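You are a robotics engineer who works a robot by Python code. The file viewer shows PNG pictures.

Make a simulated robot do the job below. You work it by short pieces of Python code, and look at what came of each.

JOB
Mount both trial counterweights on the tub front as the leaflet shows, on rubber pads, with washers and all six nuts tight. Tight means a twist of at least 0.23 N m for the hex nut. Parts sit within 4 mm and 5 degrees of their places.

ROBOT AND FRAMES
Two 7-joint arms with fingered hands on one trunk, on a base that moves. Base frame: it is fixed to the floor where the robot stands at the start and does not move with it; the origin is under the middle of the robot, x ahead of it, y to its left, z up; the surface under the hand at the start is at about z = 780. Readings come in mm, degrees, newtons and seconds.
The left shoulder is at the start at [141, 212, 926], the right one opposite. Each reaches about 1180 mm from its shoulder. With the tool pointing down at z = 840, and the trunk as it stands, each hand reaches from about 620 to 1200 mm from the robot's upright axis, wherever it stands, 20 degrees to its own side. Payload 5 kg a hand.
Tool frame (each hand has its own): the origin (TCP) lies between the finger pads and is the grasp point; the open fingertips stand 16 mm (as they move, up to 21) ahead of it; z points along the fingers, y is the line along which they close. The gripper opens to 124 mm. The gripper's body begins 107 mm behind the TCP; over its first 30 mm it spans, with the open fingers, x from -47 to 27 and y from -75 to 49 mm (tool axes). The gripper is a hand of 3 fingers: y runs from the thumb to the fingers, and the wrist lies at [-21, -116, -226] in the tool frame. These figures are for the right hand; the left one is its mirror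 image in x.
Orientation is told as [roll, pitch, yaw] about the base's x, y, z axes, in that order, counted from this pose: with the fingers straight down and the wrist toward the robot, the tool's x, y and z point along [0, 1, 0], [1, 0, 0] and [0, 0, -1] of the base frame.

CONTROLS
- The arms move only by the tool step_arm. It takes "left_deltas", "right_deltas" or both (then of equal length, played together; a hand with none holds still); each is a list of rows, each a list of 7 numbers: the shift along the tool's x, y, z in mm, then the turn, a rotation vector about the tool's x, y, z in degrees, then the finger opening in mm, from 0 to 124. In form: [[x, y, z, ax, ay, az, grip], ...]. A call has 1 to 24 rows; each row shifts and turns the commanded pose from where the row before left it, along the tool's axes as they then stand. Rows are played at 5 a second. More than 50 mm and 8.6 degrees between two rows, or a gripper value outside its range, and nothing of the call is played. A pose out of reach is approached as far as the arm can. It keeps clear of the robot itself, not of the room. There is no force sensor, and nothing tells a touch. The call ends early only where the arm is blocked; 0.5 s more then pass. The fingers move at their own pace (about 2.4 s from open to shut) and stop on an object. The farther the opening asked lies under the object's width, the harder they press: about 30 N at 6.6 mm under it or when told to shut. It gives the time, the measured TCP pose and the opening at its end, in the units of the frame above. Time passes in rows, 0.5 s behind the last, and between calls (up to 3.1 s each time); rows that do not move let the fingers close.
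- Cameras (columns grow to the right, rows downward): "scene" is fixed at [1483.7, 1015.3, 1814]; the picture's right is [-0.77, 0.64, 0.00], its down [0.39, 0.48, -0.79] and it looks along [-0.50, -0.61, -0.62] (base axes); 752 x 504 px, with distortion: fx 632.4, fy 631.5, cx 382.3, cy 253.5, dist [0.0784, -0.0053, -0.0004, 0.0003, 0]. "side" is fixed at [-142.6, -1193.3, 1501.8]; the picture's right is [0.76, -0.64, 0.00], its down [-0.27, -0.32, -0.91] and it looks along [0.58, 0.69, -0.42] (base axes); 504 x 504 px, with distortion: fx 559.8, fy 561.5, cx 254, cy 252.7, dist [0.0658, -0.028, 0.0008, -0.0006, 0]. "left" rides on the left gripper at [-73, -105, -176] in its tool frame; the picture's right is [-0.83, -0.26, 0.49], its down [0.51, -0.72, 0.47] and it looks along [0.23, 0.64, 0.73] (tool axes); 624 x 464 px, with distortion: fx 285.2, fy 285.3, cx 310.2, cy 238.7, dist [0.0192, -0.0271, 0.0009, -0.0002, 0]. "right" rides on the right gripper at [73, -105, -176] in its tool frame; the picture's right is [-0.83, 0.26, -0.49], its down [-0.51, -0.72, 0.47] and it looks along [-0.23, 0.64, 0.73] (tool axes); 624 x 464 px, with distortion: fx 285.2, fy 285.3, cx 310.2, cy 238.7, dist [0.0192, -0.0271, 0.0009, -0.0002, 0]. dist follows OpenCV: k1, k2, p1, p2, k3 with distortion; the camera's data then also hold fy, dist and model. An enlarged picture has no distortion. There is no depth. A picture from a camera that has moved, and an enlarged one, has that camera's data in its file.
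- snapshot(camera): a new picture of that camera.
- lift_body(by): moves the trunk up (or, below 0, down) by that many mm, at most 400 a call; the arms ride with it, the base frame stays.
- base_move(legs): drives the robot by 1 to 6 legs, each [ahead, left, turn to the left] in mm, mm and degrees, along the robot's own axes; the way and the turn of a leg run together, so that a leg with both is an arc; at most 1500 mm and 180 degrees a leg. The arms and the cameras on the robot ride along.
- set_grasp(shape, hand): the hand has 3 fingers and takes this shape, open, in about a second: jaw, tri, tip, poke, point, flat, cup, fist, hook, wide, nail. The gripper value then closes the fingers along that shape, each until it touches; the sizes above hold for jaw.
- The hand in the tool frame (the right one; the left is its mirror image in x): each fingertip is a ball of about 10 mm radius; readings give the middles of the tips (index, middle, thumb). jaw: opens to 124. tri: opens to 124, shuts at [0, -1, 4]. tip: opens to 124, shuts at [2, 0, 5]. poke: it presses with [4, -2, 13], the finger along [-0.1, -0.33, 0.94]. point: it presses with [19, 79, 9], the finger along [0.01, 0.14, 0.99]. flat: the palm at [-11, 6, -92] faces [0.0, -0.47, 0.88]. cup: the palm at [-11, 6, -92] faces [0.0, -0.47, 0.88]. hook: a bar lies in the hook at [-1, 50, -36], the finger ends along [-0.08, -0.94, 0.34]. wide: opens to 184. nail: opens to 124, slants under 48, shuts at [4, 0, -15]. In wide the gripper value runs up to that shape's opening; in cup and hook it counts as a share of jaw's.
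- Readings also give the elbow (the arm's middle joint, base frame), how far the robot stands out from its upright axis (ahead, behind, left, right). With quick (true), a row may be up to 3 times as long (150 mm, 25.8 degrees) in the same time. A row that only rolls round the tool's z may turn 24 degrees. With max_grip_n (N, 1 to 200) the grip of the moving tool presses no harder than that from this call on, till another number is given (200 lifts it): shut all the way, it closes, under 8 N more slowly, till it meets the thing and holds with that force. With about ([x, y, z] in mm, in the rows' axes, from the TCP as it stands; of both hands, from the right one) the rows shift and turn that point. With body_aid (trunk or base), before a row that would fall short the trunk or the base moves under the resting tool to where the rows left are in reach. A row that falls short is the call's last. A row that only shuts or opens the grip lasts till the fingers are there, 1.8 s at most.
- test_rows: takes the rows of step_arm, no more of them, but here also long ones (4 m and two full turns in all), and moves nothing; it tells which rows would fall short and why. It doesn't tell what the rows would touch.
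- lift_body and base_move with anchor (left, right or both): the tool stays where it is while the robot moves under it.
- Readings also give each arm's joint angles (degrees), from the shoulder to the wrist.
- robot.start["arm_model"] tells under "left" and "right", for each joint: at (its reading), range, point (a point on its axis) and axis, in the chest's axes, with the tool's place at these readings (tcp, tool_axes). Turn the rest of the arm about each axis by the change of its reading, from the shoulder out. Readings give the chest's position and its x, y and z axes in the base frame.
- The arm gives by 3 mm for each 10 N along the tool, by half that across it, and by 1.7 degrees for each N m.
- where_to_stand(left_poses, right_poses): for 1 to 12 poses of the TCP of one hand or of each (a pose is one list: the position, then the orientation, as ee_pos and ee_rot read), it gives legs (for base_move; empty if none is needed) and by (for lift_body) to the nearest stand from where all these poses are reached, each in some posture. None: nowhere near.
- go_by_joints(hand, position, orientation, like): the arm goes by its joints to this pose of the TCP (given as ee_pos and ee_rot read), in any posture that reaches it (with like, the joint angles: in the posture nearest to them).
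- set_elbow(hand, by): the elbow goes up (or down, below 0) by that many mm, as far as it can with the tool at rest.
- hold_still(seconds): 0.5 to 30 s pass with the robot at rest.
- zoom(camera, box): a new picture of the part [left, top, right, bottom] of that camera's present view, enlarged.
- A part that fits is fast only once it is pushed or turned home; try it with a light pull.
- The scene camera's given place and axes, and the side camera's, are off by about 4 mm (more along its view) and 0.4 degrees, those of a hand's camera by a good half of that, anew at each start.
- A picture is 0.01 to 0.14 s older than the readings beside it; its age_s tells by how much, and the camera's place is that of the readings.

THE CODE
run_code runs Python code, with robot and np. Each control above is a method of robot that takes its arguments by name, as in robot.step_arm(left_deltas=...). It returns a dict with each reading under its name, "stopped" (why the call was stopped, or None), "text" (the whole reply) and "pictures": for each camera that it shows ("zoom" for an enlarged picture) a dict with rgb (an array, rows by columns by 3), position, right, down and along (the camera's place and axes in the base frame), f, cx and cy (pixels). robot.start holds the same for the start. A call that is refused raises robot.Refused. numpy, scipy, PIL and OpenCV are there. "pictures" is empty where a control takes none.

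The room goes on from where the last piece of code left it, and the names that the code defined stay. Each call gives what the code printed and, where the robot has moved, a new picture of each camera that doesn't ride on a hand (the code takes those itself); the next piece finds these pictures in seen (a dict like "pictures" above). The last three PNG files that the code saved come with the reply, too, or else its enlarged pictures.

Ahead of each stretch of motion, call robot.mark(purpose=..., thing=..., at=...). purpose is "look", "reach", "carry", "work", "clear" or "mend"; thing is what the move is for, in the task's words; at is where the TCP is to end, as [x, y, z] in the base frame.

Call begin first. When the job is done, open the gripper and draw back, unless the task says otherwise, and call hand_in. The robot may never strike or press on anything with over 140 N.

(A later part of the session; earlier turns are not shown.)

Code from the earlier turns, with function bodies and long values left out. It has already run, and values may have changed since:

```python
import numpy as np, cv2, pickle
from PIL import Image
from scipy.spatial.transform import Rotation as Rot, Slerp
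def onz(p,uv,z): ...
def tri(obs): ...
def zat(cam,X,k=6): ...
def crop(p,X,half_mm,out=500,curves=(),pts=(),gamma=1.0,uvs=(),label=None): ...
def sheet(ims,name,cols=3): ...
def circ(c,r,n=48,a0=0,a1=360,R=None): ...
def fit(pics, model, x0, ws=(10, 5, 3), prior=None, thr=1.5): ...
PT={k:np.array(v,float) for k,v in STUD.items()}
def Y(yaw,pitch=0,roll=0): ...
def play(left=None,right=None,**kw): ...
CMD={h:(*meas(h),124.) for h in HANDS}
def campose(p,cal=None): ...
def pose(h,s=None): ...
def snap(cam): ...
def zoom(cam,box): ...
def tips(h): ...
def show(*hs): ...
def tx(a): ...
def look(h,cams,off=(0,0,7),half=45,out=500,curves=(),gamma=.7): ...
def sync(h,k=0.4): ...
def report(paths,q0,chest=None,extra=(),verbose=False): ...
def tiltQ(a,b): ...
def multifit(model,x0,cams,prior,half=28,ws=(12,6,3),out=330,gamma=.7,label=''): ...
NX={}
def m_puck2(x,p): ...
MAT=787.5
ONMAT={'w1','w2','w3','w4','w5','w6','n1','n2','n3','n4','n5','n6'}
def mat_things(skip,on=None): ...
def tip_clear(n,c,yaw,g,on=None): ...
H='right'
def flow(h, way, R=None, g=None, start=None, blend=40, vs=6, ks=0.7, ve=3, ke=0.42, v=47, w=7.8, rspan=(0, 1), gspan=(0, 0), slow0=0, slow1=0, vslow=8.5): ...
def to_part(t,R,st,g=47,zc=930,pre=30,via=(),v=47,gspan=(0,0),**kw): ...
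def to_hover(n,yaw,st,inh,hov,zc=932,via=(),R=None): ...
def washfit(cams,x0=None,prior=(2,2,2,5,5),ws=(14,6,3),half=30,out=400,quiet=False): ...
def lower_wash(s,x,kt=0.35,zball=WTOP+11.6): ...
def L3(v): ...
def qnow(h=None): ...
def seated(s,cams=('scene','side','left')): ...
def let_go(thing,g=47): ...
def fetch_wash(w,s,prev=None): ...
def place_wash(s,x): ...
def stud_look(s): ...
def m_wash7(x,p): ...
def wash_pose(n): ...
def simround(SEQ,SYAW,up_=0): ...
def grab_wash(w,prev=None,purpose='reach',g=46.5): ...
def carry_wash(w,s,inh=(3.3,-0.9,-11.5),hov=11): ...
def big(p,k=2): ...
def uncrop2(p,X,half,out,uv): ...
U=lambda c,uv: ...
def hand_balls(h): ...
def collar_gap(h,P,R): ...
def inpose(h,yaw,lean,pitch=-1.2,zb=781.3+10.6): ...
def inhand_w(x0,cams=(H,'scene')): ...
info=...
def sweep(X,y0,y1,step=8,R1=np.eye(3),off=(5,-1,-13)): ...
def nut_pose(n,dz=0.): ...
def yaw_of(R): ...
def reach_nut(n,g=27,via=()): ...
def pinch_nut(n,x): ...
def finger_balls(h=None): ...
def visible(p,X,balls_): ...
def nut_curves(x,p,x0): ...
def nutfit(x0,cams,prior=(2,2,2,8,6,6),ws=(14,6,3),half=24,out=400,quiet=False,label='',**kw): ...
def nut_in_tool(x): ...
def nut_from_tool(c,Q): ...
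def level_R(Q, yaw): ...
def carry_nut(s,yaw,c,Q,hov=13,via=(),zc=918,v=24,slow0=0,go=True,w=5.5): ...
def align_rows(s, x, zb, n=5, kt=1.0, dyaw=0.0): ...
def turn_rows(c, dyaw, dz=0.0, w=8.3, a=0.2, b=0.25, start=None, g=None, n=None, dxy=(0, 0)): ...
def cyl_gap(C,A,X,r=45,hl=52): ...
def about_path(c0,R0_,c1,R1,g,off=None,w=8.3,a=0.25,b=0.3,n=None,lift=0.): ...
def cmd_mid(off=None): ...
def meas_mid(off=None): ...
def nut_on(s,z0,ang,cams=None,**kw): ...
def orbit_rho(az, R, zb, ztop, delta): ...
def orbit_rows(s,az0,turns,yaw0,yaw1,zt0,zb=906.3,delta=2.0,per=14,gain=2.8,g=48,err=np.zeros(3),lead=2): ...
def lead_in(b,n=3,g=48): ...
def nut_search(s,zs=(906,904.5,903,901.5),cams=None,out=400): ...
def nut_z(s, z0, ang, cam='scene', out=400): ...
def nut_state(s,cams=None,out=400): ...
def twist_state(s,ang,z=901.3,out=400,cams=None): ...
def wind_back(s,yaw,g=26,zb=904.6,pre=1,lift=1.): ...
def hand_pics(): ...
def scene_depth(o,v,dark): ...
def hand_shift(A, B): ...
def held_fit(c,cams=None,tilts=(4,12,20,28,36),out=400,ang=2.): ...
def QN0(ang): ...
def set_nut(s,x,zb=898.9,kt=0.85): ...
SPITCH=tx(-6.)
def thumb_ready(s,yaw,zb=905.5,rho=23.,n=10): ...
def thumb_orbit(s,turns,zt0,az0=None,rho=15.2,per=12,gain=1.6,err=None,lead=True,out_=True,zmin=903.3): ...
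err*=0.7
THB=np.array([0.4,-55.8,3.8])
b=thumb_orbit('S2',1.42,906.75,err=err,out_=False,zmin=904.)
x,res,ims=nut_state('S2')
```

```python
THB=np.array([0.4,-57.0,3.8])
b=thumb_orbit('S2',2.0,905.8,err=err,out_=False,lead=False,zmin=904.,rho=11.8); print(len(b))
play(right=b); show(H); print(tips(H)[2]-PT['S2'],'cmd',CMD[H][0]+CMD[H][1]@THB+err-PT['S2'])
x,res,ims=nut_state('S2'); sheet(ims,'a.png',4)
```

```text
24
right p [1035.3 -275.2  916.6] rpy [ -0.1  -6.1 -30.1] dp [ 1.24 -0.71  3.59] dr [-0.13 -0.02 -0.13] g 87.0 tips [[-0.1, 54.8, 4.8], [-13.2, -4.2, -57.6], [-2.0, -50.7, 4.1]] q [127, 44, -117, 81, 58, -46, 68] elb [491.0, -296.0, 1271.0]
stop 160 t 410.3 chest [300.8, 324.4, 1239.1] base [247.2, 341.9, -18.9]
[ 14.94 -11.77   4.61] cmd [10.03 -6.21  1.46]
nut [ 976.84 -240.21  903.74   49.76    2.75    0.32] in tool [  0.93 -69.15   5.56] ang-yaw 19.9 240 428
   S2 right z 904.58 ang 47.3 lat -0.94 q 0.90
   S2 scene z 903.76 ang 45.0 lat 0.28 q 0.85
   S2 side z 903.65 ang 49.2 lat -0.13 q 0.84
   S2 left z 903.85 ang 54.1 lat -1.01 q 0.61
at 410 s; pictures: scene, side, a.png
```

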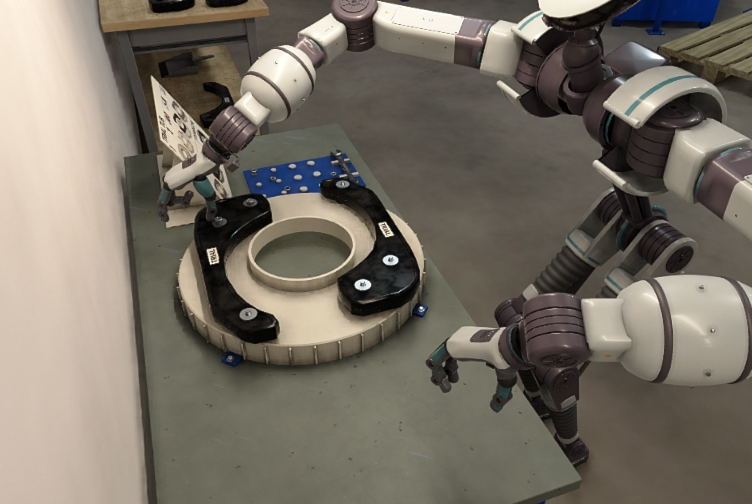

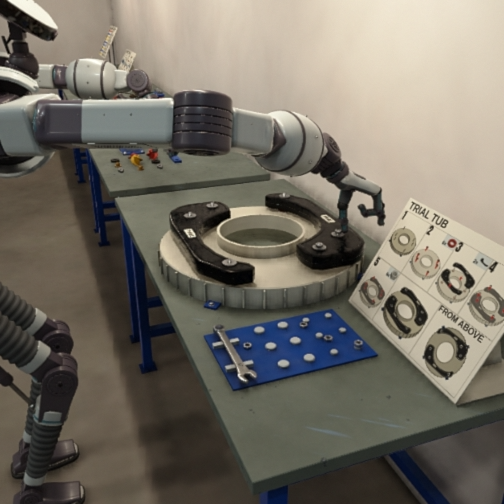

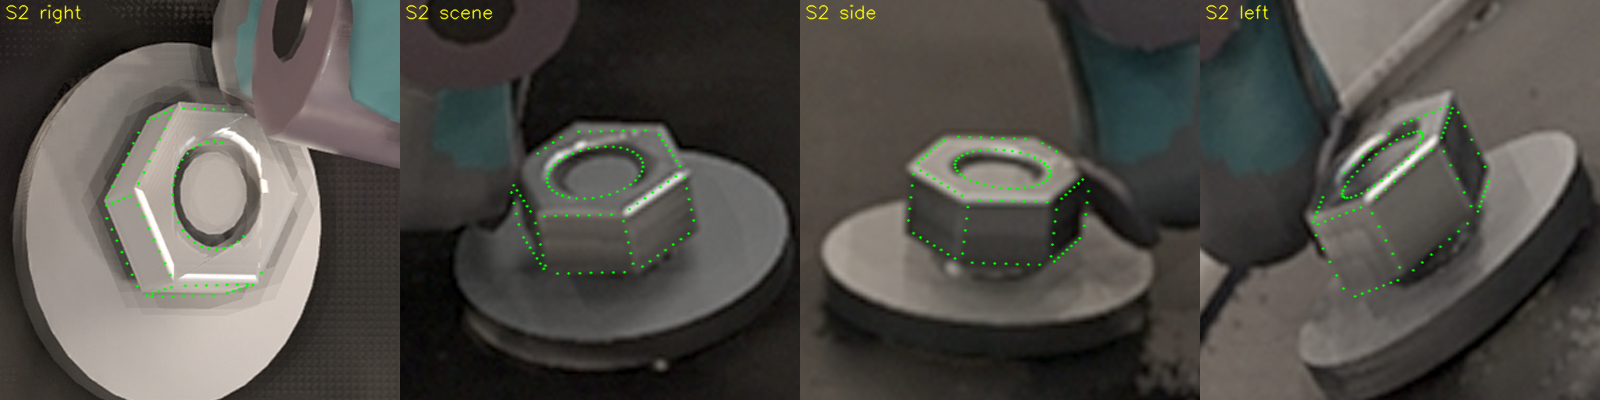

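```python
THB=np.array([0.4,-58.2,3.8]); err=np.array([0.6,-0.3,0.7])
b=thumb_orbit('S2',1.0,903.7,err=err,out_=False,lead=False,zmin=903.8,rho=12.8,per=22); print(len(b))
play(right=b); show(H); print(tips(H)[2]-PT['S2'],'cmd',CMD[H][0]+CMD[H][1]@THB+err-PT['S2'])
x,res,ims=nut_state('S2'); sheet(ims,'a.png',4)
```

```text
22
right p [1035.7 -278.   913.1] rpy [ -0.2  -6.1 -30.1] dp [-0.26 -2.28  0.11] dr [-0.18  0.03 -0.1 ] g 91.2 tips [[-0.1, 54.8, 4.8], [-13.2, -4.2, -57.6], [-9.8, -54.7, 3.0]] q [125, 45, -115, 80, 57, -46, 67] elb [491.0, -296.0, 1261.0]
stop 161 t 415.3 chest [299.5, 323.5, 1238.4] base [247.0, 341.9, -19.0]
[  7.86 -19.24   1.81] cmd [10.85 -6.79  1.26]
nut [ 976.56 -239.95  902.05   34.5     0.58   -0.55] in tool [  3.24 -71.02   3.54] ang-yaw 4.6 261 444
   S2 right z 901.96 ang 33.9 lat -0.54 q 0.89
   S2 scene z 902.52 ang 31.1 lat 0.23 q 0.81
   S2 side z 902.33 ang 35.1 lat -0.15 q 0.80
   S2 left z 900.80 ang 34.3 lat 0.77 q 0.59
at 415 s; pictures: scene, side, a.png
```

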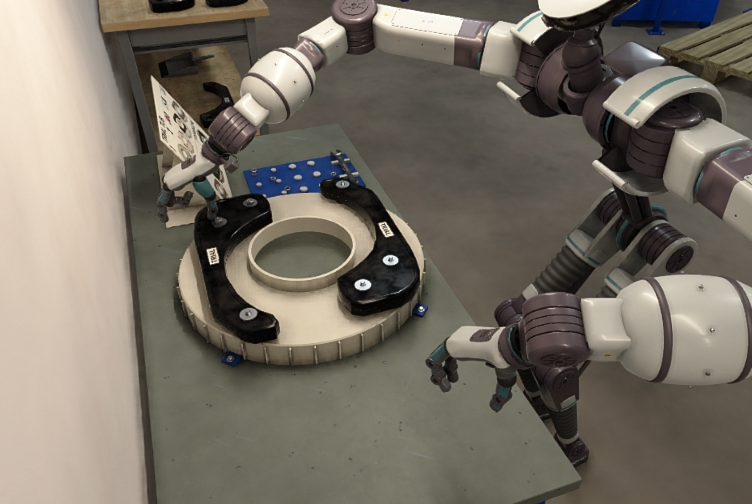

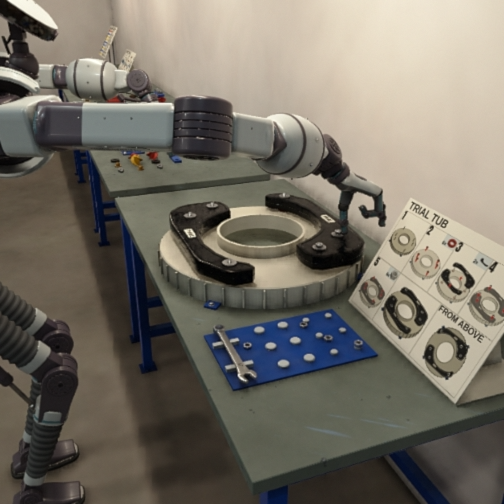

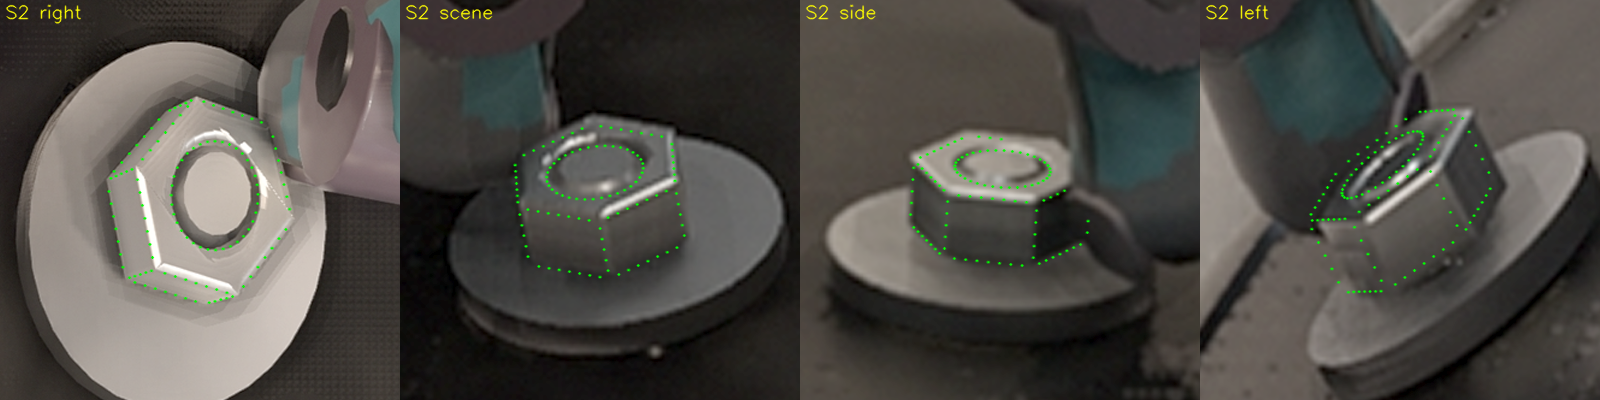

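```python
b=thumb_orbit('S2',1.5,902.4,err=err,out_=False,lead=False,zmin=903.6,rho=12.8,per=16); print(len(b))
play(right=b); show(H); print(tips(H)[2]-PT['S2'],'cmd',CMD[H][0]+CMD[H][1]@THB+err-PT['S2'])
x,res,ims=nut_state('S2'); sheet(ims,'a.png',4)
```

```text
24
right p [1013.8 -261.5  913.2] rpy [ -0.2  -5.8 -29.7] dp [-0.53  0.64  0.47] dr [-0.07  0.25  0.26] g 91.1 tips [[-0.1, 54.8, 4.8], [-13.2, -4.2, -57.6], [0.5, -59.6, 3.2]] q [127, 47, -116, 86, 55, -48, 70] elb [475.0, -307.0, 1265.0]
stop 162 t 420.6 chest [301.3, 324.3, 1236.0] base [247.1, 342.0, -18.9]
[-13.36   8.31   1.48] cmd [-10.85   6.79   1.06]
nut [ 977.14 -239.58  900.78   38.1    -0.94   -1.92] in tool [  0.87 -43.69   8.07] ang-yaw 7.8 187 330
   S2 right z 900.70 ang 37.7 lat -1.28 q 0.88
   S2 scene z 901.20 ang 37.8 lat 0.33 q 0.84
   S2 side z 901.08 ang 39.0 lat 0.04 q 0.75
   S2 left z 900.32 ang 41.2 lat -0.51 q 0.76
at 421 s; pictures: scene, side, a.png
```

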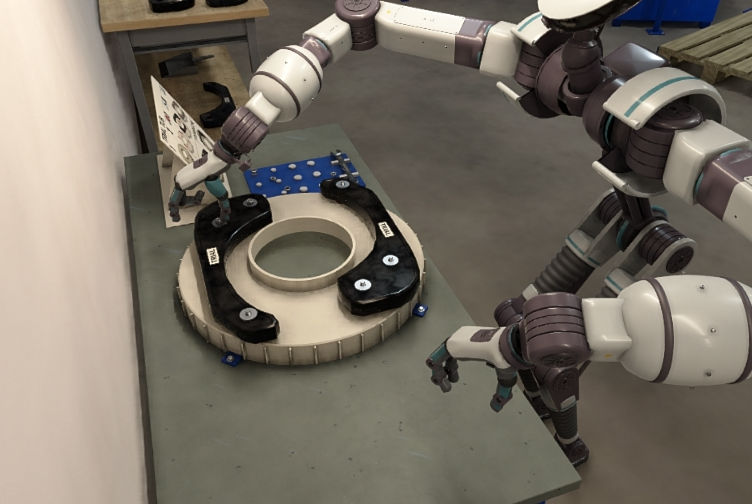

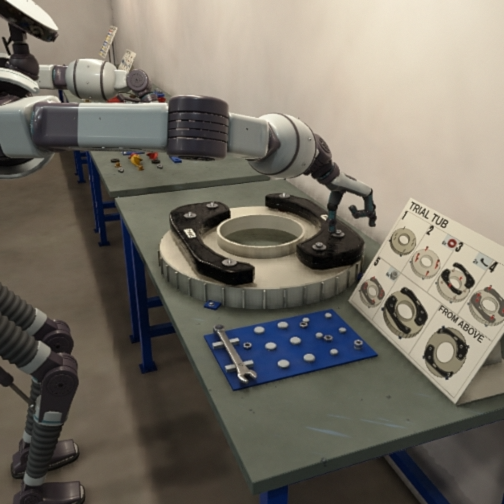

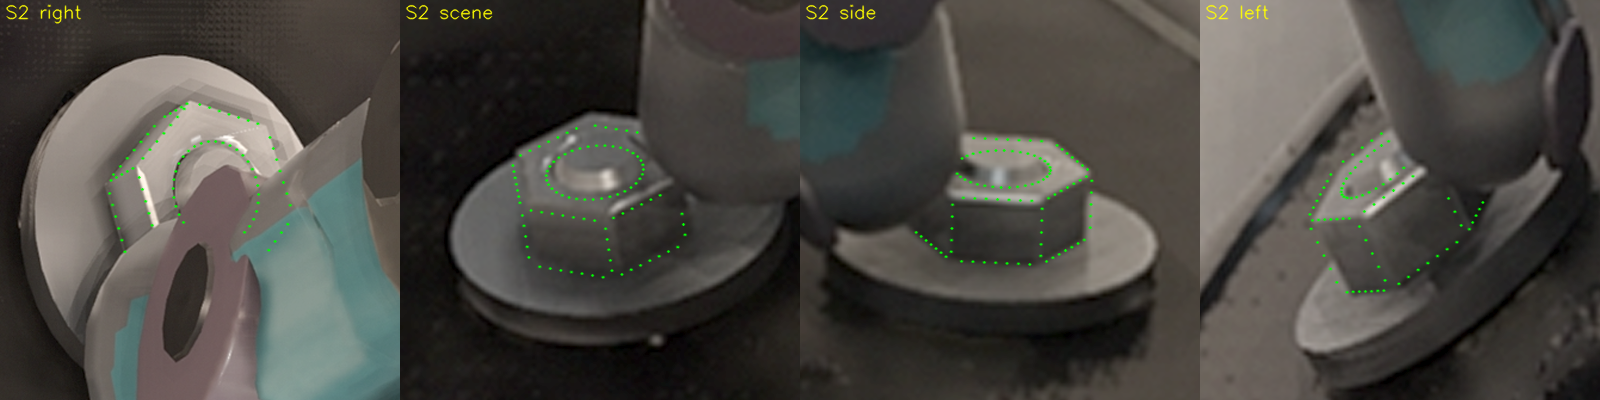

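```python
b=thumb_orbit('S2',0.25,901.1,err=err,out_=True,lead=False,zmin=903.6,rho=12.3,per=16)
play(right=b); show(H)
x,res,ims=nut_state('S2'); sheet(ims,'a.png',4)
```

```text
right p [1041.1 -258.7  912.5] rpy [ -0.1  -5.9 -30. ] dp [ 0.27 -1.04 -0.26] dr [-0.07  0.16 -0.06] g 91.4 tips [[-0.1, 54.8, 4.8], [-13.2, -4.2, -57.6], [-0.1, -54.6, 4.6]] q [124, 44, -115, 81, 56, -47, 69] elb [500.0, -289.0, 1264.0]
stop 163 t 422.4 chest [300.6, 325.8, 1242.3] base [247.2, 342.0, -18.9]
nut [ 976.26 -239.88  899.53   17.99   -3.26   -0.07] in tool [-16.15 -66.59   6.2 ] ang-yaw -12.0 139 250
   S2 right z 899.19 ang 18.0 lat 0.00 q 1.00
   S2 scene z 900.69 ang 18.6 lat -0.10 q 1.00
   S2 side z 900.41 ang 20.8 lat 0.08 q 0.61
   S2 left z 899.20 ang 15.2 lat 0.16 q 0.74
at 422 s; pictures: scene, side, a.png
```

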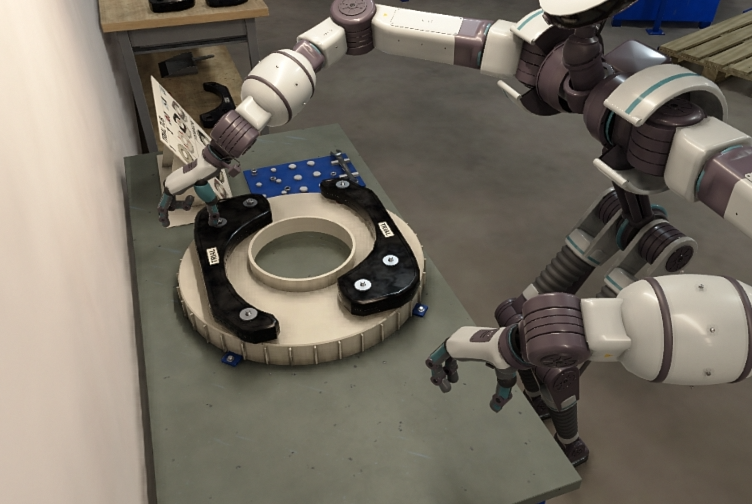

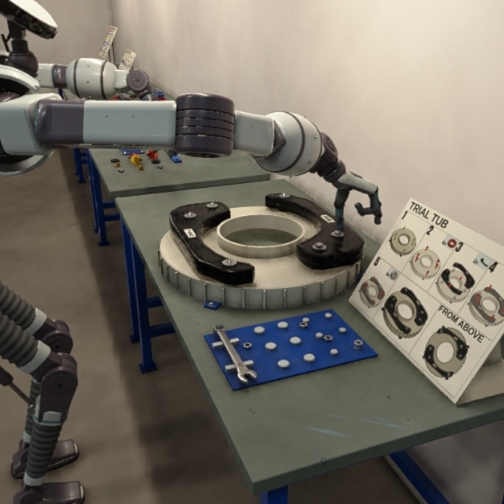

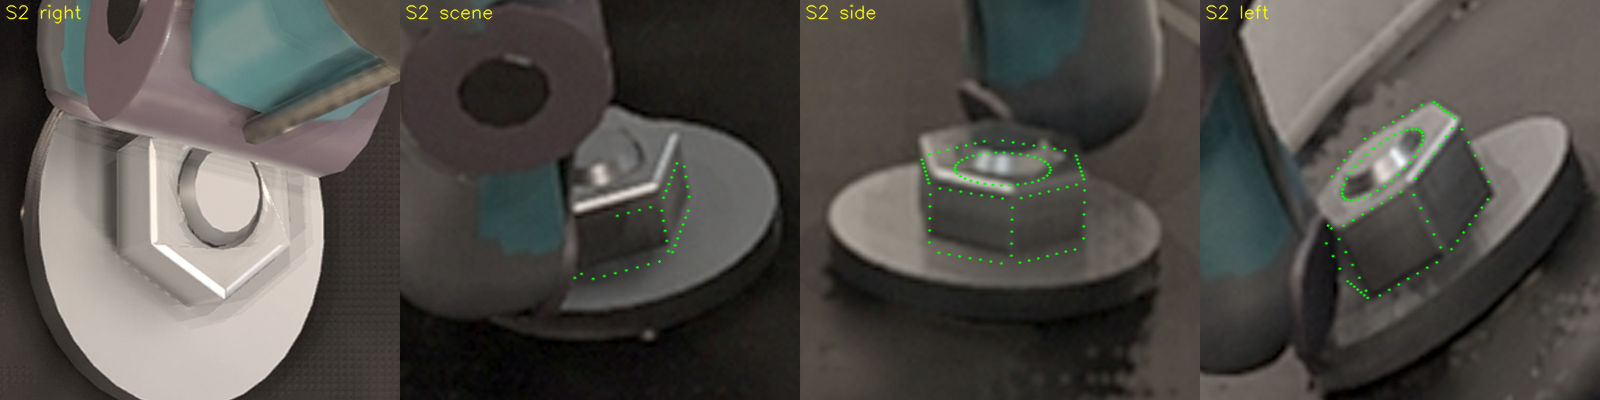

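```python
sync(H,0.5)
x,ims=reach_nut('n5',via=[[810,-315,928]])
if ims:
    x2,res,im2=nut_state('S2',cams=['scene','side','left']); sheet(im2,'b.png')
    x,inh,im=pinch_nut('n5',x); sheet(ims+im,'a.png',4); print(tips(H))
```

```text
go 18  | right margin 23 (j3) room 154 dq 6.2 err 0.0 end [121, 76, -123, 86, 46, -37, 75]
right p [ 709.6 -549.3  787.6] rpy [  0.2  -3.9 -51.5] dp [ 0.48 -0.37 -0.3 ] dr [ 0.19 -0.11  0.23] g 27.6 tips [[3.7, 22.7, -15.2], [-13.2, -4.2, -57.6], [3.3, -23.7, -17.0]] q [121, 77, -122, 87, 47, -38, 73] elb [236.0, -360.0, 1216.0]
stop 164 t 426.4 chest [299.6, 324.5, 1238.2] base [247.1, 342.0, -18.9]
nut [ 711.18 -544.38  803.58   10.61   -1.05   -0.05] in tool [  4.35  -1.78 -16.12] ang-yaw 2.1 93 99
nut [ 976.46 -239.89  900.23   19.73   -4.94    0.06] in tool [ 401.88  -68.06 -116.13] ang-yaw 11.2 195 354
   S2 scene z 901.37 ang 18.2 lat 0.22 q 0.70
   S2 side z 900.97 ang 19.6 lat -0.04 q 0.71
   S2 left z 899.61 ang 18.9 lat -0.12 q 0.74
correct [-0.57  0.62 -2.22]
right p [ 708.1 -548.   784.3] rpy [  0.2  -3.9 -51.5] dp [-0.52  0.28 -1.36] dr [ 0.21 -0.15  0.2 ] g 11.9 tips [[6.2, 13.6, -13.9], [-12.7, -4.8, -67.7], [2.7, -18.9, -17.0]] q [120, 77, -122, 87, 46, -37, 74] elb [236.0, -360.0, 1215.0]
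stop 165 t 428.9 chest [299.6, 324.4, 1238.2] base [247.1, 342.0, -18.9]
nut [ 710.52 -543.    803.28   16.38    0.98    1.73] in tool [  5.14  -1.1  -19.05] ang-yaw 7.9 142 201
[[ 720.71 -554.08  799.15]
 [ 692.02 -548.74  851.48]
 [ 697.65 -530.72  800.  ]]
at 429 s; pictures: scene, side, b.png, a.png
```

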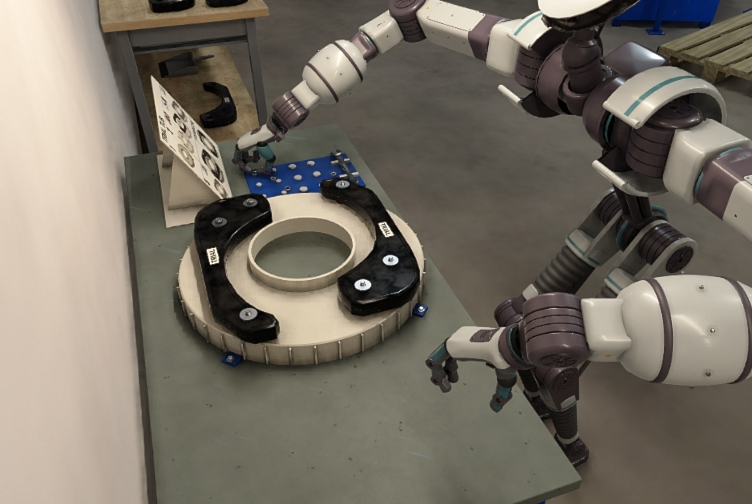

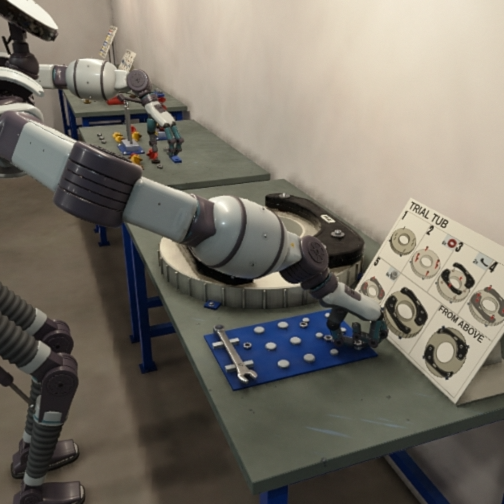

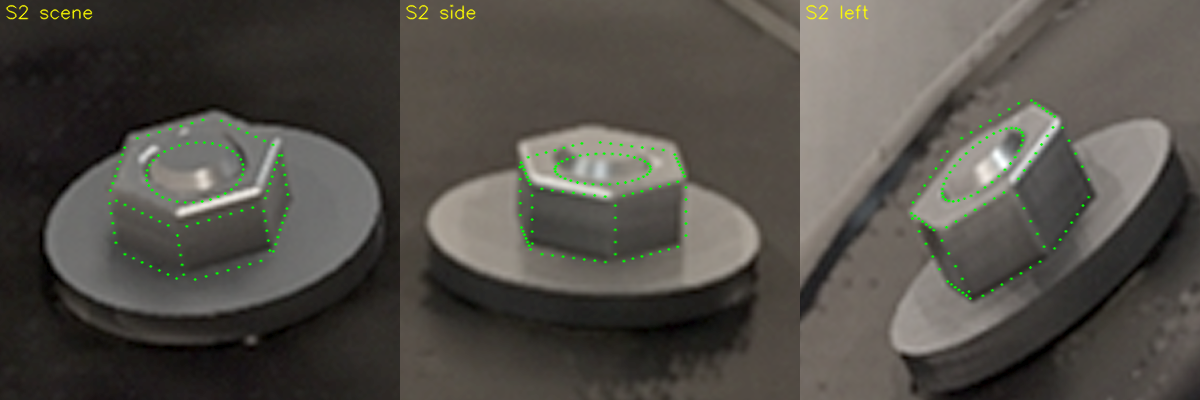

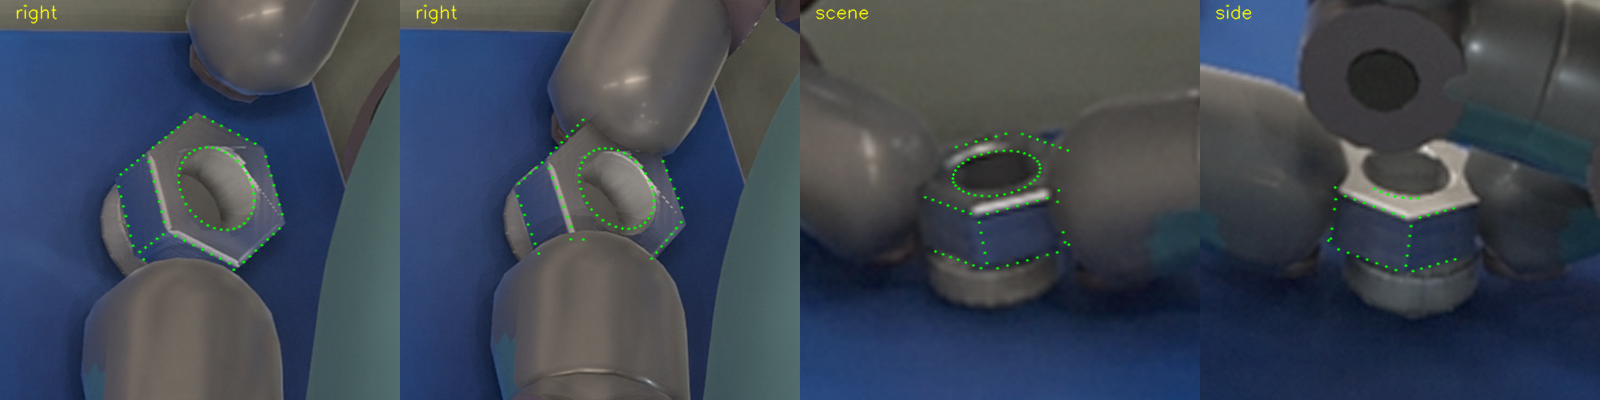

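```python
s_=open('lib11.py').read().replace("go=True,w=5.5):","go=True,w=5.5,ks=0.3,ke=0.33,fit=None):").replace("vs=5,ks=0.3,ve=3.5,ke=0.33,v=v,w=w","vs=5,ks=ks,ve=3.5,ke=ke,v=v,w=w").replace("x,ims=held_fit(c); print","x,ims=held_fit(c) if fit is None else nutfit(nut_from_tool(c,Q),[H,'scene','side','left'],prior=(1.5,1.5,2,8,6,6),ws=(18,12,8,5,3),half=22)[::2]; print")
open('lib11.py','w').write(s_); exec(s_)
NC,NQ_=nut_in_tool(x); sync(H,0.5); ONMAT.discard('n5')
b,_=carry_nut('S1',-38,NC,NQ_,hov=14,slow0=12,v=47,ks=0.4,ke=0.42,zc=915,go=False); print(np.array([q_[0] for q_ in b]).round().tolist())
```

```text
carry 27  | right margin 25 (j3) room 147 dq 4.8 err 0.0 end [121, 17, -109, 85, 50, -74, 100]
[[708.0, -548.0, 791.0], [708.0, -548.0, 799.0], [708.0, -548.0, 810.0], [708.0, -548.0, 826.0], [708.0, -548.0, 849.0], [710.0, -545.0, 884.0], [726.0, -519.0, 912.0], [749.0, -480.0, 915.0], [772.0, -441.0, 915.0], [795.0, -402.0, 915.0], [818.0, -362.0, 915.0], [842.0, -323.0, 915.0], [865.0, -284.0, 915.0], [888.0, -245.0, 915.0], [911.0, -206.0, 915.0], [935.0, -167.0, 915.0], [958.0, -127.0, 915.0], [981.0, -88.0, 915.0], [1004.0, -49.0, 915.0], [1028.0, -10.0, 915.0], [1049.0, 27.0, 915.0], [1065.0, 53.0, 915.0], [1076.0, 72.0, 915.0], [1084.0, 85.0, 914.0], [1087.0, 91.0, 908.0], [1088.0, 91.0, 902.0], [1088.0, 91.0, 898.0]]
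at 429 s; pictures: scene, side
```

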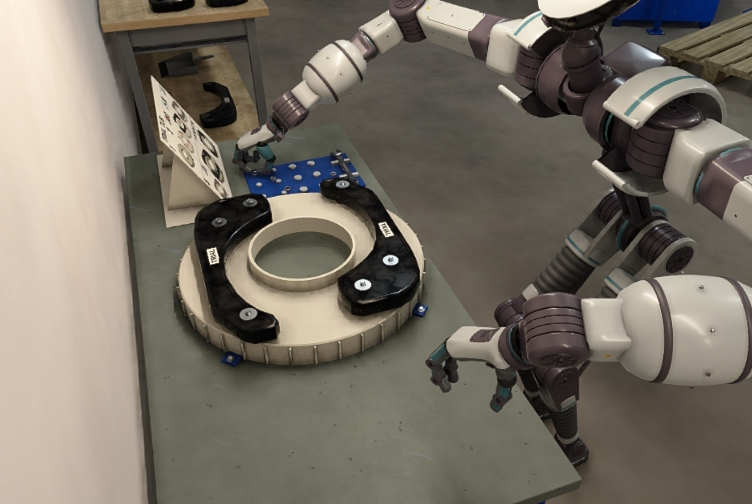

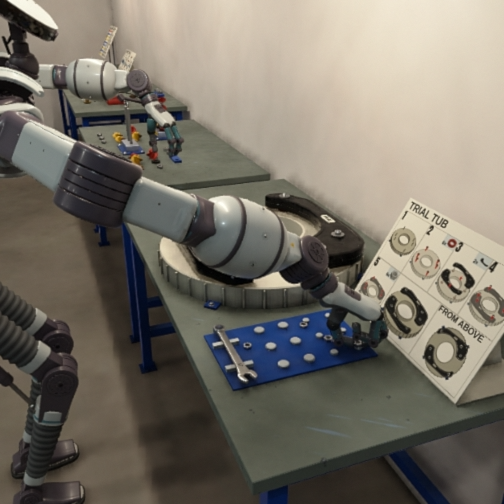

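```python
s=open('lib11.py').read(); print(s[7750:10200])
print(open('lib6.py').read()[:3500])
for c in ['scene','side','right']:
    Image.fromarray(np.asarray(snap(c)['rgb']).astype(np.uint8)).save(c+'.png')
```

```text
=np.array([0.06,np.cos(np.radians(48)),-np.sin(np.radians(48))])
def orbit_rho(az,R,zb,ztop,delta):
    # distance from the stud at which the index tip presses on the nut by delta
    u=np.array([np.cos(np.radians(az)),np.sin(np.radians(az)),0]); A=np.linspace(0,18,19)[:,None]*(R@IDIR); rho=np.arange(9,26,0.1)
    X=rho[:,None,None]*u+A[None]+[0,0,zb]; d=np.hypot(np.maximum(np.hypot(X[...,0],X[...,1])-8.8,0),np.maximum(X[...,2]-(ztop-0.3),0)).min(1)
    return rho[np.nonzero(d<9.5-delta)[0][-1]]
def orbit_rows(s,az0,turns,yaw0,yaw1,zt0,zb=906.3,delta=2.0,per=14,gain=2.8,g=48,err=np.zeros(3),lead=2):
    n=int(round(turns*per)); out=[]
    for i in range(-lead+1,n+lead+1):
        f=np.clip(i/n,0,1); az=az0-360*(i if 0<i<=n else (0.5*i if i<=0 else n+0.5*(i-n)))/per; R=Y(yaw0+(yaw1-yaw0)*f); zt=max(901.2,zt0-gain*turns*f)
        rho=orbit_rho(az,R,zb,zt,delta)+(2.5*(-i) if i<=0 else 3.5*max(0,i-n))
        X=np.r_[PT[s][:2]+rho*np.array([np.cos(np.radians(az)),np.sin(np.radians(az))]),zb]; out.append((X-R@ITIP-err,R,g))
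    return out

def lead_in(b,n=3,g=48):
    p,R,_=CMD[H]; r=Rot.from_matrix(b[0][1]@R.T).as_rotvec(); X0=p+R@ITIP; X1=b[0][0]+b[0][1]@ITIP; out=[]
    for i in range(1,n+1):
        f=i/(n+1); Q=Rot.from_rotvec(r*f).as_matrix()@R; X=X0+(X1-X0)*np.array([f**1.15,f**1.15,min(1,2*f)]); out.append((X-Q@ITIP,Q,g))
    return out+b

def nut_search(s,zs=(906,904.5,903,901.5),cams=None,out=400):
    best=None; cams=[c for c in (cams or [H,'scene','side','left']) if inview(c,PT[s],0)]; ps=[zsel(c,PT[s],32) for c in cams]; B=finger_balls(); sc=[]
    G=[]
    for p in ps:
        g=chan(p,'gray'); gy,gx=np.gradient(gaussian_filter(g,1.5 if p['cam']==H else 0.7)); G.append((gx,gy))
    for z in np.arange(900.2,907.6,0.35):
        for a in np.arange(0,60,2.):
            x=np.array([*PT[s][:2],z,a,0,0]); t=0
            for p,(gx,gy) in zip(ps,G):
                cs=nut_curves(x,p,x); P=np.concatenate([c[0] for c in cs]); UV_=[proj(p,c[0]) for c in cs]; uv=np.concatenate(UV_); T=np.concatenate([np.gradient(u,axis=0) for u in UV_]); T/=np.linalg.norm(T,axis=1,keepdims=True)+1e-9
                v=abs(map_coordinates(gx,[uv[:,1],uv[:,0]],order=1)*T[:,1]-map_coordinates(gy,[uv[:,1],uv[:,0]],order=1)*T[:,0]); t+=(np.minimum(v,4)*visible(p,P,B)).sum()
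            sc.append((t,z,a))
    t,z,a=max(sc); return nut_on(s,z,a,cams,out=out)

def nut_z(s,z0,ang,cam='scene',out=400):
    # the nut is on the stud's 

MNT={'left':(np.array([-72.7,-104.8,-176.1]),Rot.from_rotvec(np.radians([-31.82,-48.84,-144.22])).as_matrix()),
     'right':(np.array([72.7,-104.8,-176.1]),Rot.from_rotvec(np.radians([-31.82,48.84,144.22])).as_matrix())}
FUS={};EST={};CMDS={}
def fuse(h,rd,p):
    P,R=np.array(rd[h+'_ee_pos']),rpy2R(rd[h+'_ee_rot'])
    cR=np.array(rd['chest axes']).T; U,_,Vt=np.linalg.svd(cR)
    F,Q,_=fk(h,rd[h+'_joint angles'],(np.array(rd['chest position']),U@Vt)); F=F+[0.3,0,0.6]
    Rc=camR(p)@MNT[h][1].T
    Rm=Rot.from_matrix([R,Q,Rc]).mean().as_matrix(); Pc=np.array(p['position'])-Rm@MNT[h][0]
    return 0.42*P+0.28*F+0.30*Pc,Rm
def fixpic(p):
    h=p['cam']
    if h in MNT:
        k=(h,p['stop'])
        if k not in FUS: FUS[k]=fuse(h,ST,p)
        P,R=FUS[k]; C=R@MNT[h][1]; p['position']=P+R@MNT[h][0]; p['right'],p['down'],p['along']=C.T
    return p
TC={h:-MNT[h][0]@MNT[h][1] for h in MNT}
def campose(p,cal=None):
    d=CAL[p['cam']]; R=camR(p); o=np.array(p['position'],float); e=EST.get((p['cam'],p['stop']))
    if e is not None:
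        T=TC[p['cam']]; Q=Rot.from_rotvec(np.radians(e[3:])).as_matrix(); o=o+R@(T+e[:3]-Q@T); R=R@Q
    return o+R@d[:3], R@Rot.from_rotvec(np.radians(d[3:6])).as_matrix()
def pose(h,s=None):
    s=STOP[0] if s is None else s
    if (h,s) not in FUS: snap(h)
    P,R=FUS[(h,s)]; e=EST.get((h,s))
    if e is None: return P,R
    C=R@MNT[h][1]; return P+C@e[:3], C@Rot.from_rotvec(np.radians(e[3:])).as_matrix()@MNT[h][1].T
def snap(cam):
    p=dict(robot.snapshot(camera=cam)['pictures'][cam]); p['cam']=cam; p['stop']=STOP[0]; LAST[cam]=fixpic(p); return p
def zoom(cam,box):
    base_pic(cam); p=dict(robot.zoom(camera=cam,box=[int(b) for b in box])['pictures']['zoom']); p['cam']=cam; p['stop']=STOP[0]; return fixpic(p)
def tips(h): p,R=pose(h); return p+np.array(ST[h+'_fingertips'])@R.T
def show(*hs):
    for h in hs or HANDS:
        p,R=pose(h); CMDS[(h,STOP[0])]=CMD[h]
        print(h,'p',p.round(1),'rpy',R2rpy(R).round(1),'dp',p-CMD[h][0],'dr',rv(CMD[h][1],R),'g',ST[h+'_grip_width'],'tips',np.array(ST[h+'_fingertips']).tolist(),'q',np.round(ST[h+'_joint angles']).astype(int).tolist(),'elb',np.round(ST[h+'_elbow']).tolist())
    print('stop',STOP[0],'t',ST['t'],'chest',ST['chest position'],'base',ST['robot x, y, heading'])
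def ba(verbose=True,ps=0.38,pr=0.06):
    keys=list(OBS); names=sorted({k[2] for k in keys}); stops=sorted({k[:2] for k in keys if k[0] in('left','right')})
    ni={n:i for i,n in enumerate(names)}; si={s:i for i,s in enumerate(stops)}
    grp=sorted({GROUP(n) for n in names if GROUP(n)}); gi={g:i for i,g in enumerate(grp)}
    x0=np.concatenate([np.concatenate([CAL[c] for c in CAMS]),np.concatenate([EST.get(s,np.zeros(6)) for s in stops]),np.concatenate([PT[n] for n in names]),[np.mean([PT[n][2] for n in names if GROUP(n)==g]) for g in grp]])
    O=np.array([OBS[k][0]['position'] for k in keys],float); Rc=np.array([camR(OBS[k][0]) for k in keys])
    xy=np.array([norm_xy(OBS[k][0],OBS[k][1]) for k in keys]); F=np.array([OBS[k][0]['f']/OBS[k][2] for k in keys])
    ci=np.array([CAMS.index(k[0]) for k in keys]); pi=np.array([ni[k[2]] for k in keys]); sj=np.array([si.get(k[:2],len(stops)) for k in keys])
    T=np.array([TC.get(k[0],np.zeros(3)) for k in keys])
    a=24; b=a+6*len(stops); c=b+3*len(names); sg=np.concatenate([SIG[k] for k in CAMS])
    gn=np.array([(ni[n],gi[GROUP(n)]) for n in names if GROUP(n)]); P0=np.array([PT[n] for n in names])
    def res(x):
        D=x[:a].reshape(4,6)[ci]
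at 429 s; pictures: scene.png, side.png, right.png
```

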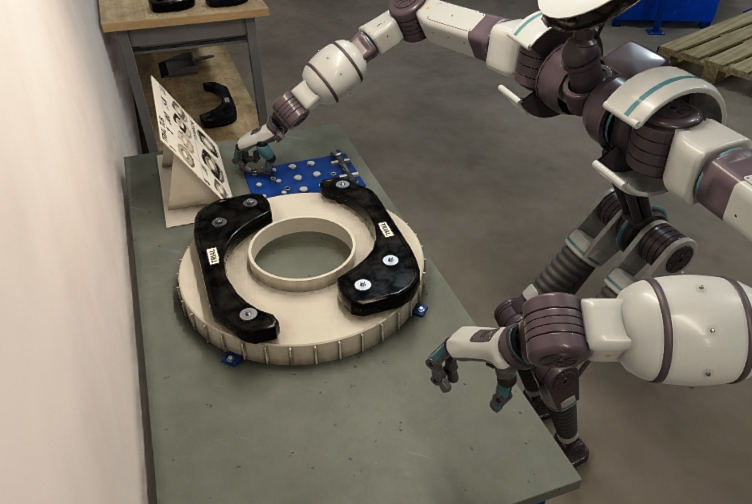

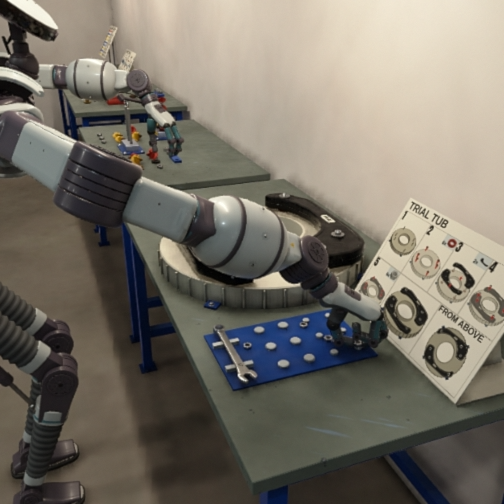

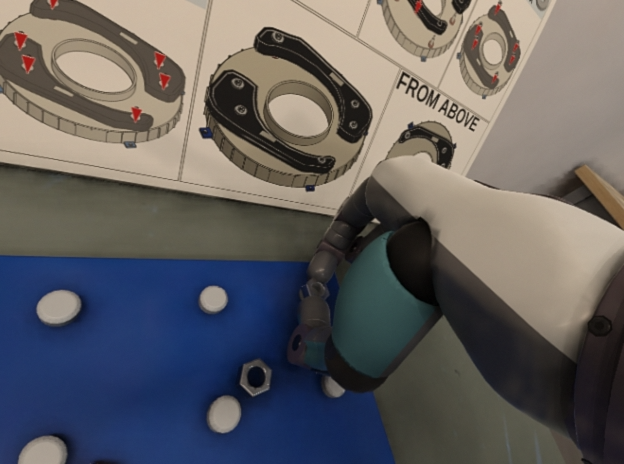

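```python
x,ims=carry_nut('S1',-38,NC,NQ_,hov=14,slow0=12,v=47,ks=0.4,ke=0.42,zc=915,fit=1)
sheet(ims,'a.png',4)
```

```text
carry 27  | right margin 25 (j3) room 147 dq 4.8 err 0.0 end [121, 17, -109, 85, 50, -74, 100]
right p [1088.9   91.   897.6] rpy [  1.   -5.7 -38.3] dp [ 1.33 -0.27 -0.04] dr [ 0.05 -0.   -0.23] g 0.0 tips [[7.7, 6.3, -14.9], [-11.8, -2.9, -69.5], [3.6, -10.2, -16.6]] q [120, 17, -108, 85, 49, -74, 100] elb [655.0, -135.0, 1235.0]
stop 167 t 435.2 chest [299.6, 324.4, 1238.6] base [247.1, 341.9, -18.9]
nut [1086.45   93.82  910.79   30.81  -27.67    7.23] in tool [  0.98  -2.32 -13.49] ang-yaw 9.0 45 69
to stud (lower face) [ 2.63  6.77 -1.22]
at 435 s; pictures: scene, side, a.png
```

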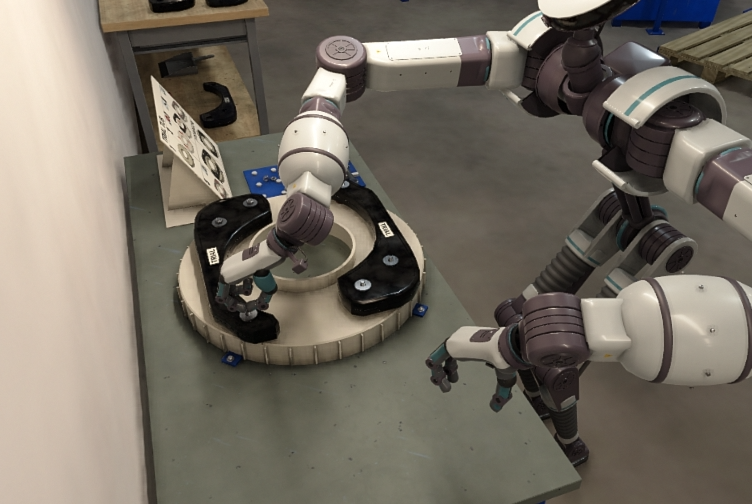

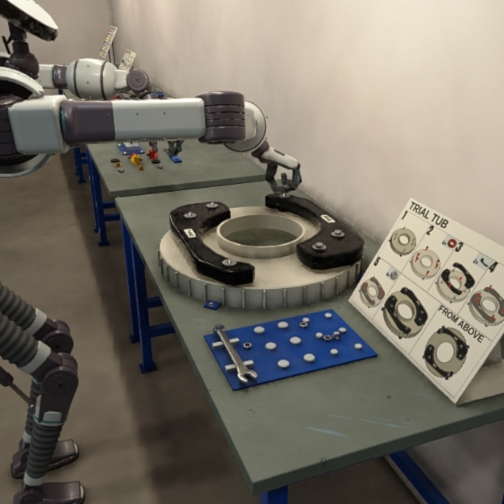

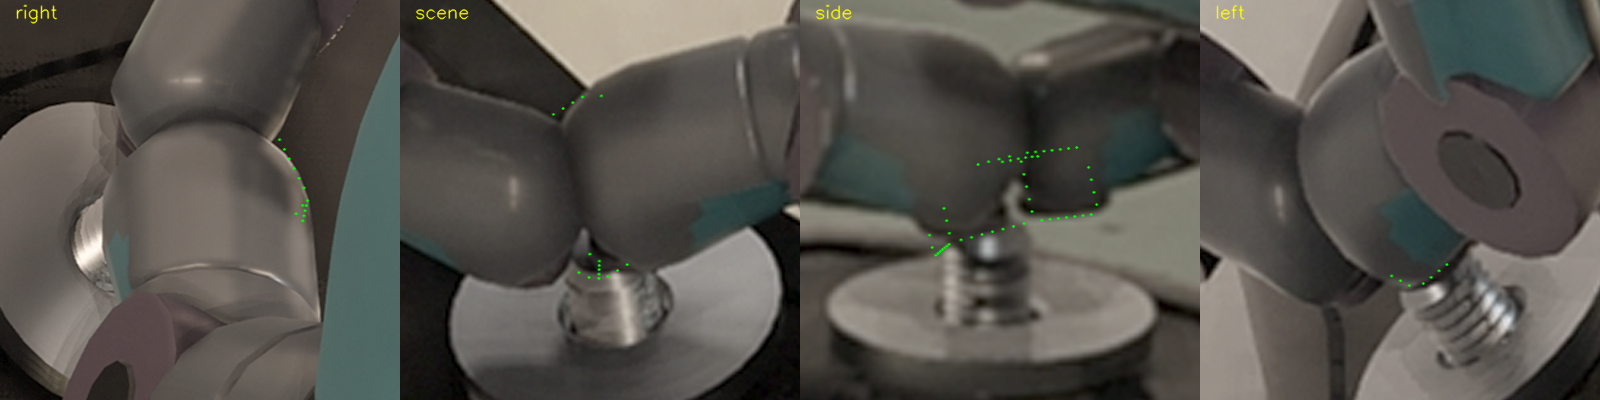

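```python
p1=zoom('side',[290,290,390,390]); p2=zoom('scene',[230,140,370,234])
Image.fromarray(np.asarray(p1['rgb']).astype(np.uint8)).resize((1008,1008),Image.BICUBIC).save('a.png')
Image.fromarray(np.asarray(p2['rgb']).astype(np.uint8)).resize((1128,756),Image.BICUBIC).save('b.png')
print(NX)
```

```text
{'n1': array([ 728.79, -413.37,  795.54,   -0.32,   -0.13,   -0.04]), 'n2': array([ 722.11, -453.01,  795.62,   -0.85,   -0.53,   -0.03]), 'n3': array([ 681.54, -403.96,  795.37,   17.94,    0.  ,   -0.18]), 'n4': array([ 684.43, -480.08,  795.56,   -9.91,   -0.28,   -0.02]), 'n5': array([ 711.31, -544.59,  803.58,   10.78,   -1.  ,   -0.05]), 'n6': array([ 525.71, -384.59,  795.74,   19.5 ,    0.05,   -0.05])}
at 435 s; pictures: a.png, b.png
```

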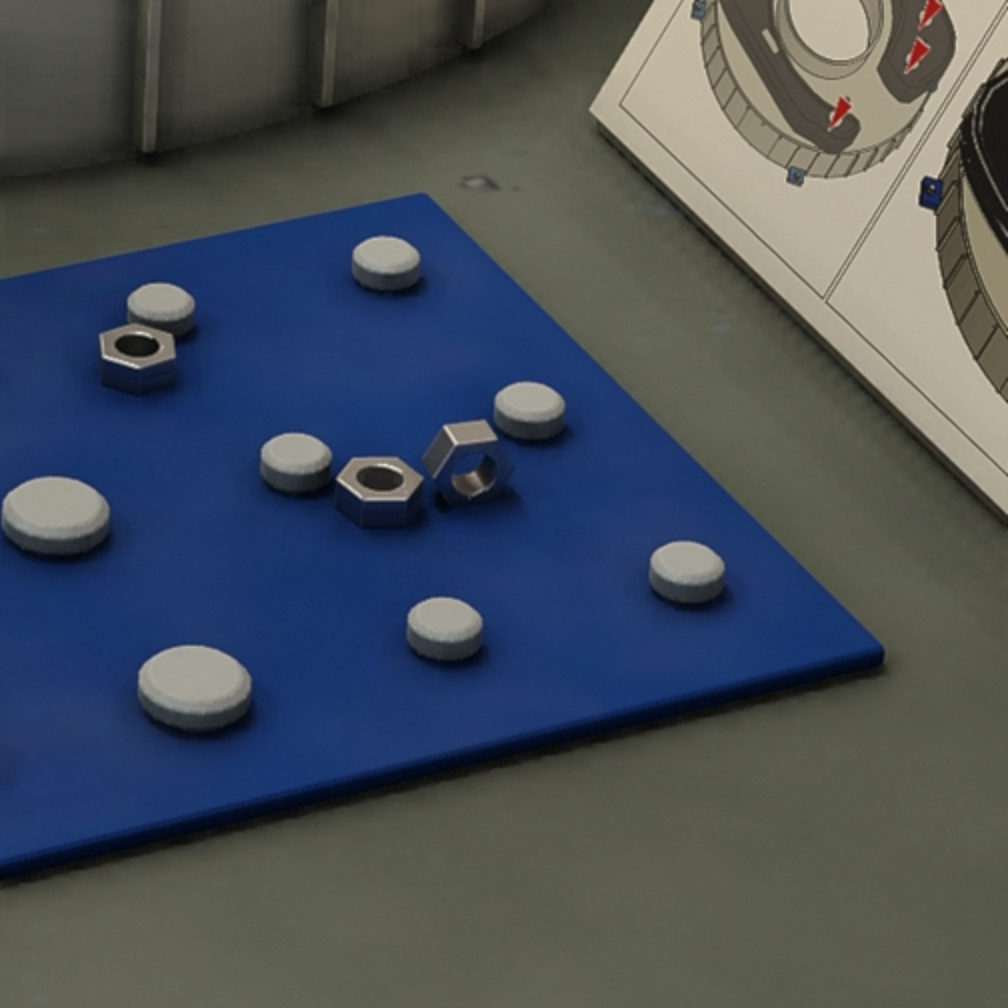

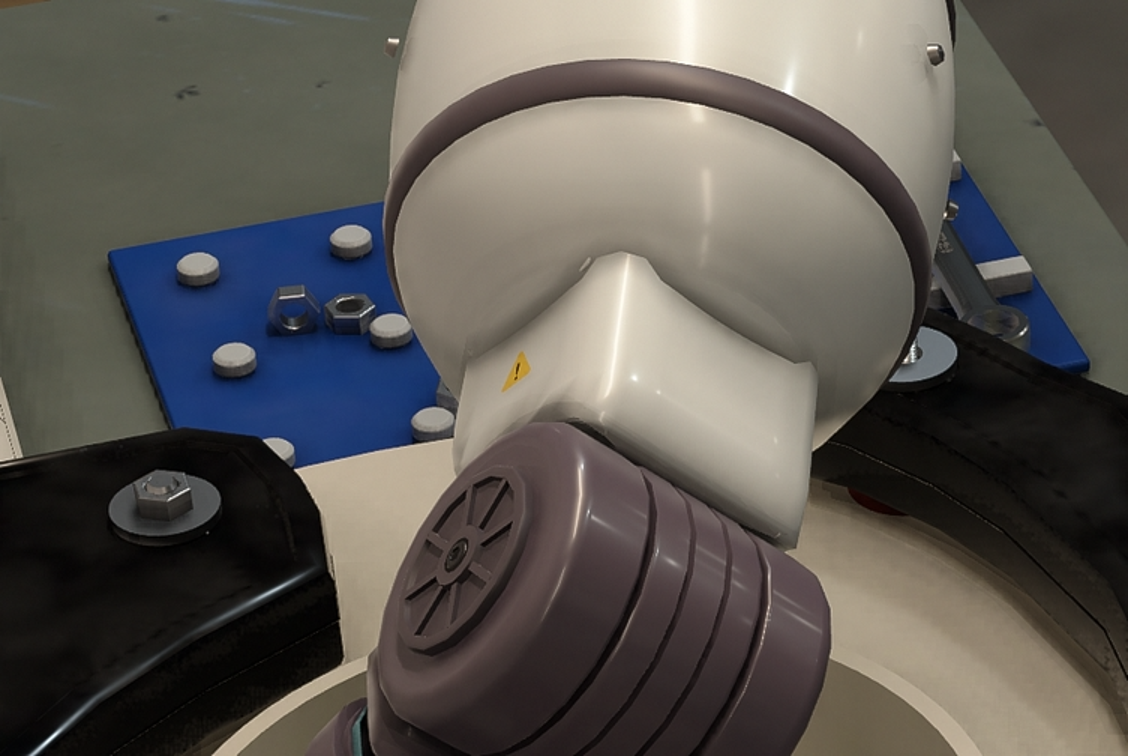

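```python
ps=zat('side',[700,-485,795],6); pc=zat('scene',[700,-485,795],6)
ps=zoom('side',[315,320,357,362]); pc=zoom('scene',[246,163,293,194])
print(np.asarray(ps['rgb']).shape,np.asarray(pc['rgb']).shape)
def m_side_nut(x,p):
    # nut standing on a flat: centre x,y ; axis heading
    c=np.array([x[0],x[1],MAT+8.5]); a=np.radians(x[2]); n=np.array([np.cos(a),np.sin(a),0]); u=np.array([-n[1],n[0],0]); w=np.array([0,0,1.])
    o,_=campose(p); s=np.sign((o-c)@n); out=[]
    V=[9.75*(np.cos(np.radians(60*k))*u+np.sin(np.radians(60*k))*w) for k in range(7)]
    t=np.linspace(.12,.88,7)[:,None]
    for k in range(6):
        m=(V[k]+V[k+1]); m/=np.linalg.norm(m)
        out.append((c+s*3.9*n+V[k]*(1-t)+V[k+1]*t,'gray',0,np.tile(m,(7,1))))
        if m@(o-c)/np.linalg.norm(o-c)>0.15: out.append((c-s*3.9*n+V[k]*(1-t)+V[k+1]*t,'gray',0,np.tile(-s*n,(7,1))))
    R=np.stack([u,w,n],1); out.append((circ(c+s*3.9*n,5.2,24,R=R),'gray',0,circ([0,0,0],1,24,R=R)))
    return out
Xs=onz(p1,np.array([468,468])/2,MAT+8.5); Xc=onz(p2,np.array([293,308])/1.5,MAT+8.5); print(Xs,Xc,tri([(p1,np.array([468,468])/2),(p2,np.array([293,308])/1.5)]))
best=None
for a in range(0,180,15):
    x,info=fit([p1,p2],m_side_nut,[*(Xs[:2]+Xc[:2])/2,a],ws=(8,5,3),prior=(3,3,20))
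    if best is None or info['inl']>best[1]['inl']: best=(x,info)
x,info=best; print(x,info['inl'],info['n'])
ims=[crop(p,[x[0],x[1],795],40,600,curves=[c[0] for c in m_side_nut(x,p)],gamma=.7) for p in (p1,p2)]
x4,_,im=nutfit(NX['n4'],['side','scene'],prior=(2,2,.05,8,.2,.2),out=600)
sheet(ims+im,'a.png',2); N5S=x.copy()
print({k:v.round(1) for k,v in PT.items() if k[0] in 'kt'})
```

```text
(504, 504, 3) (503, 752, 3)
[ 700.6  -490.06  796.  ] [ 701.71 -489.28  796.  ] (array([ 701.3 , -489.7 ,  795.59]), array([0.19, 0.19]))
Traceback (most recent call last):
  File "code184", line 19, in <module>
    x,info=fit([p1,p2],m_side_nut,[*(Xs[:2]+Xc[:2])/2,a],ws=(8,5,3),prior=(3,3,20))
           ~~~^^^^^^^^^^^^^^^^^^^^^^^^^^^^^^^^^^^^^^^^^^^^^^^^^^^^^^^^^^^^^^^^^^^^^
ValueError: operands could not be broadcast together with shapes (7,2) (24,2)
at 435 s; pictures: 1833_zoom.png, 1834_zoom.png, 1835_zoom.png
```

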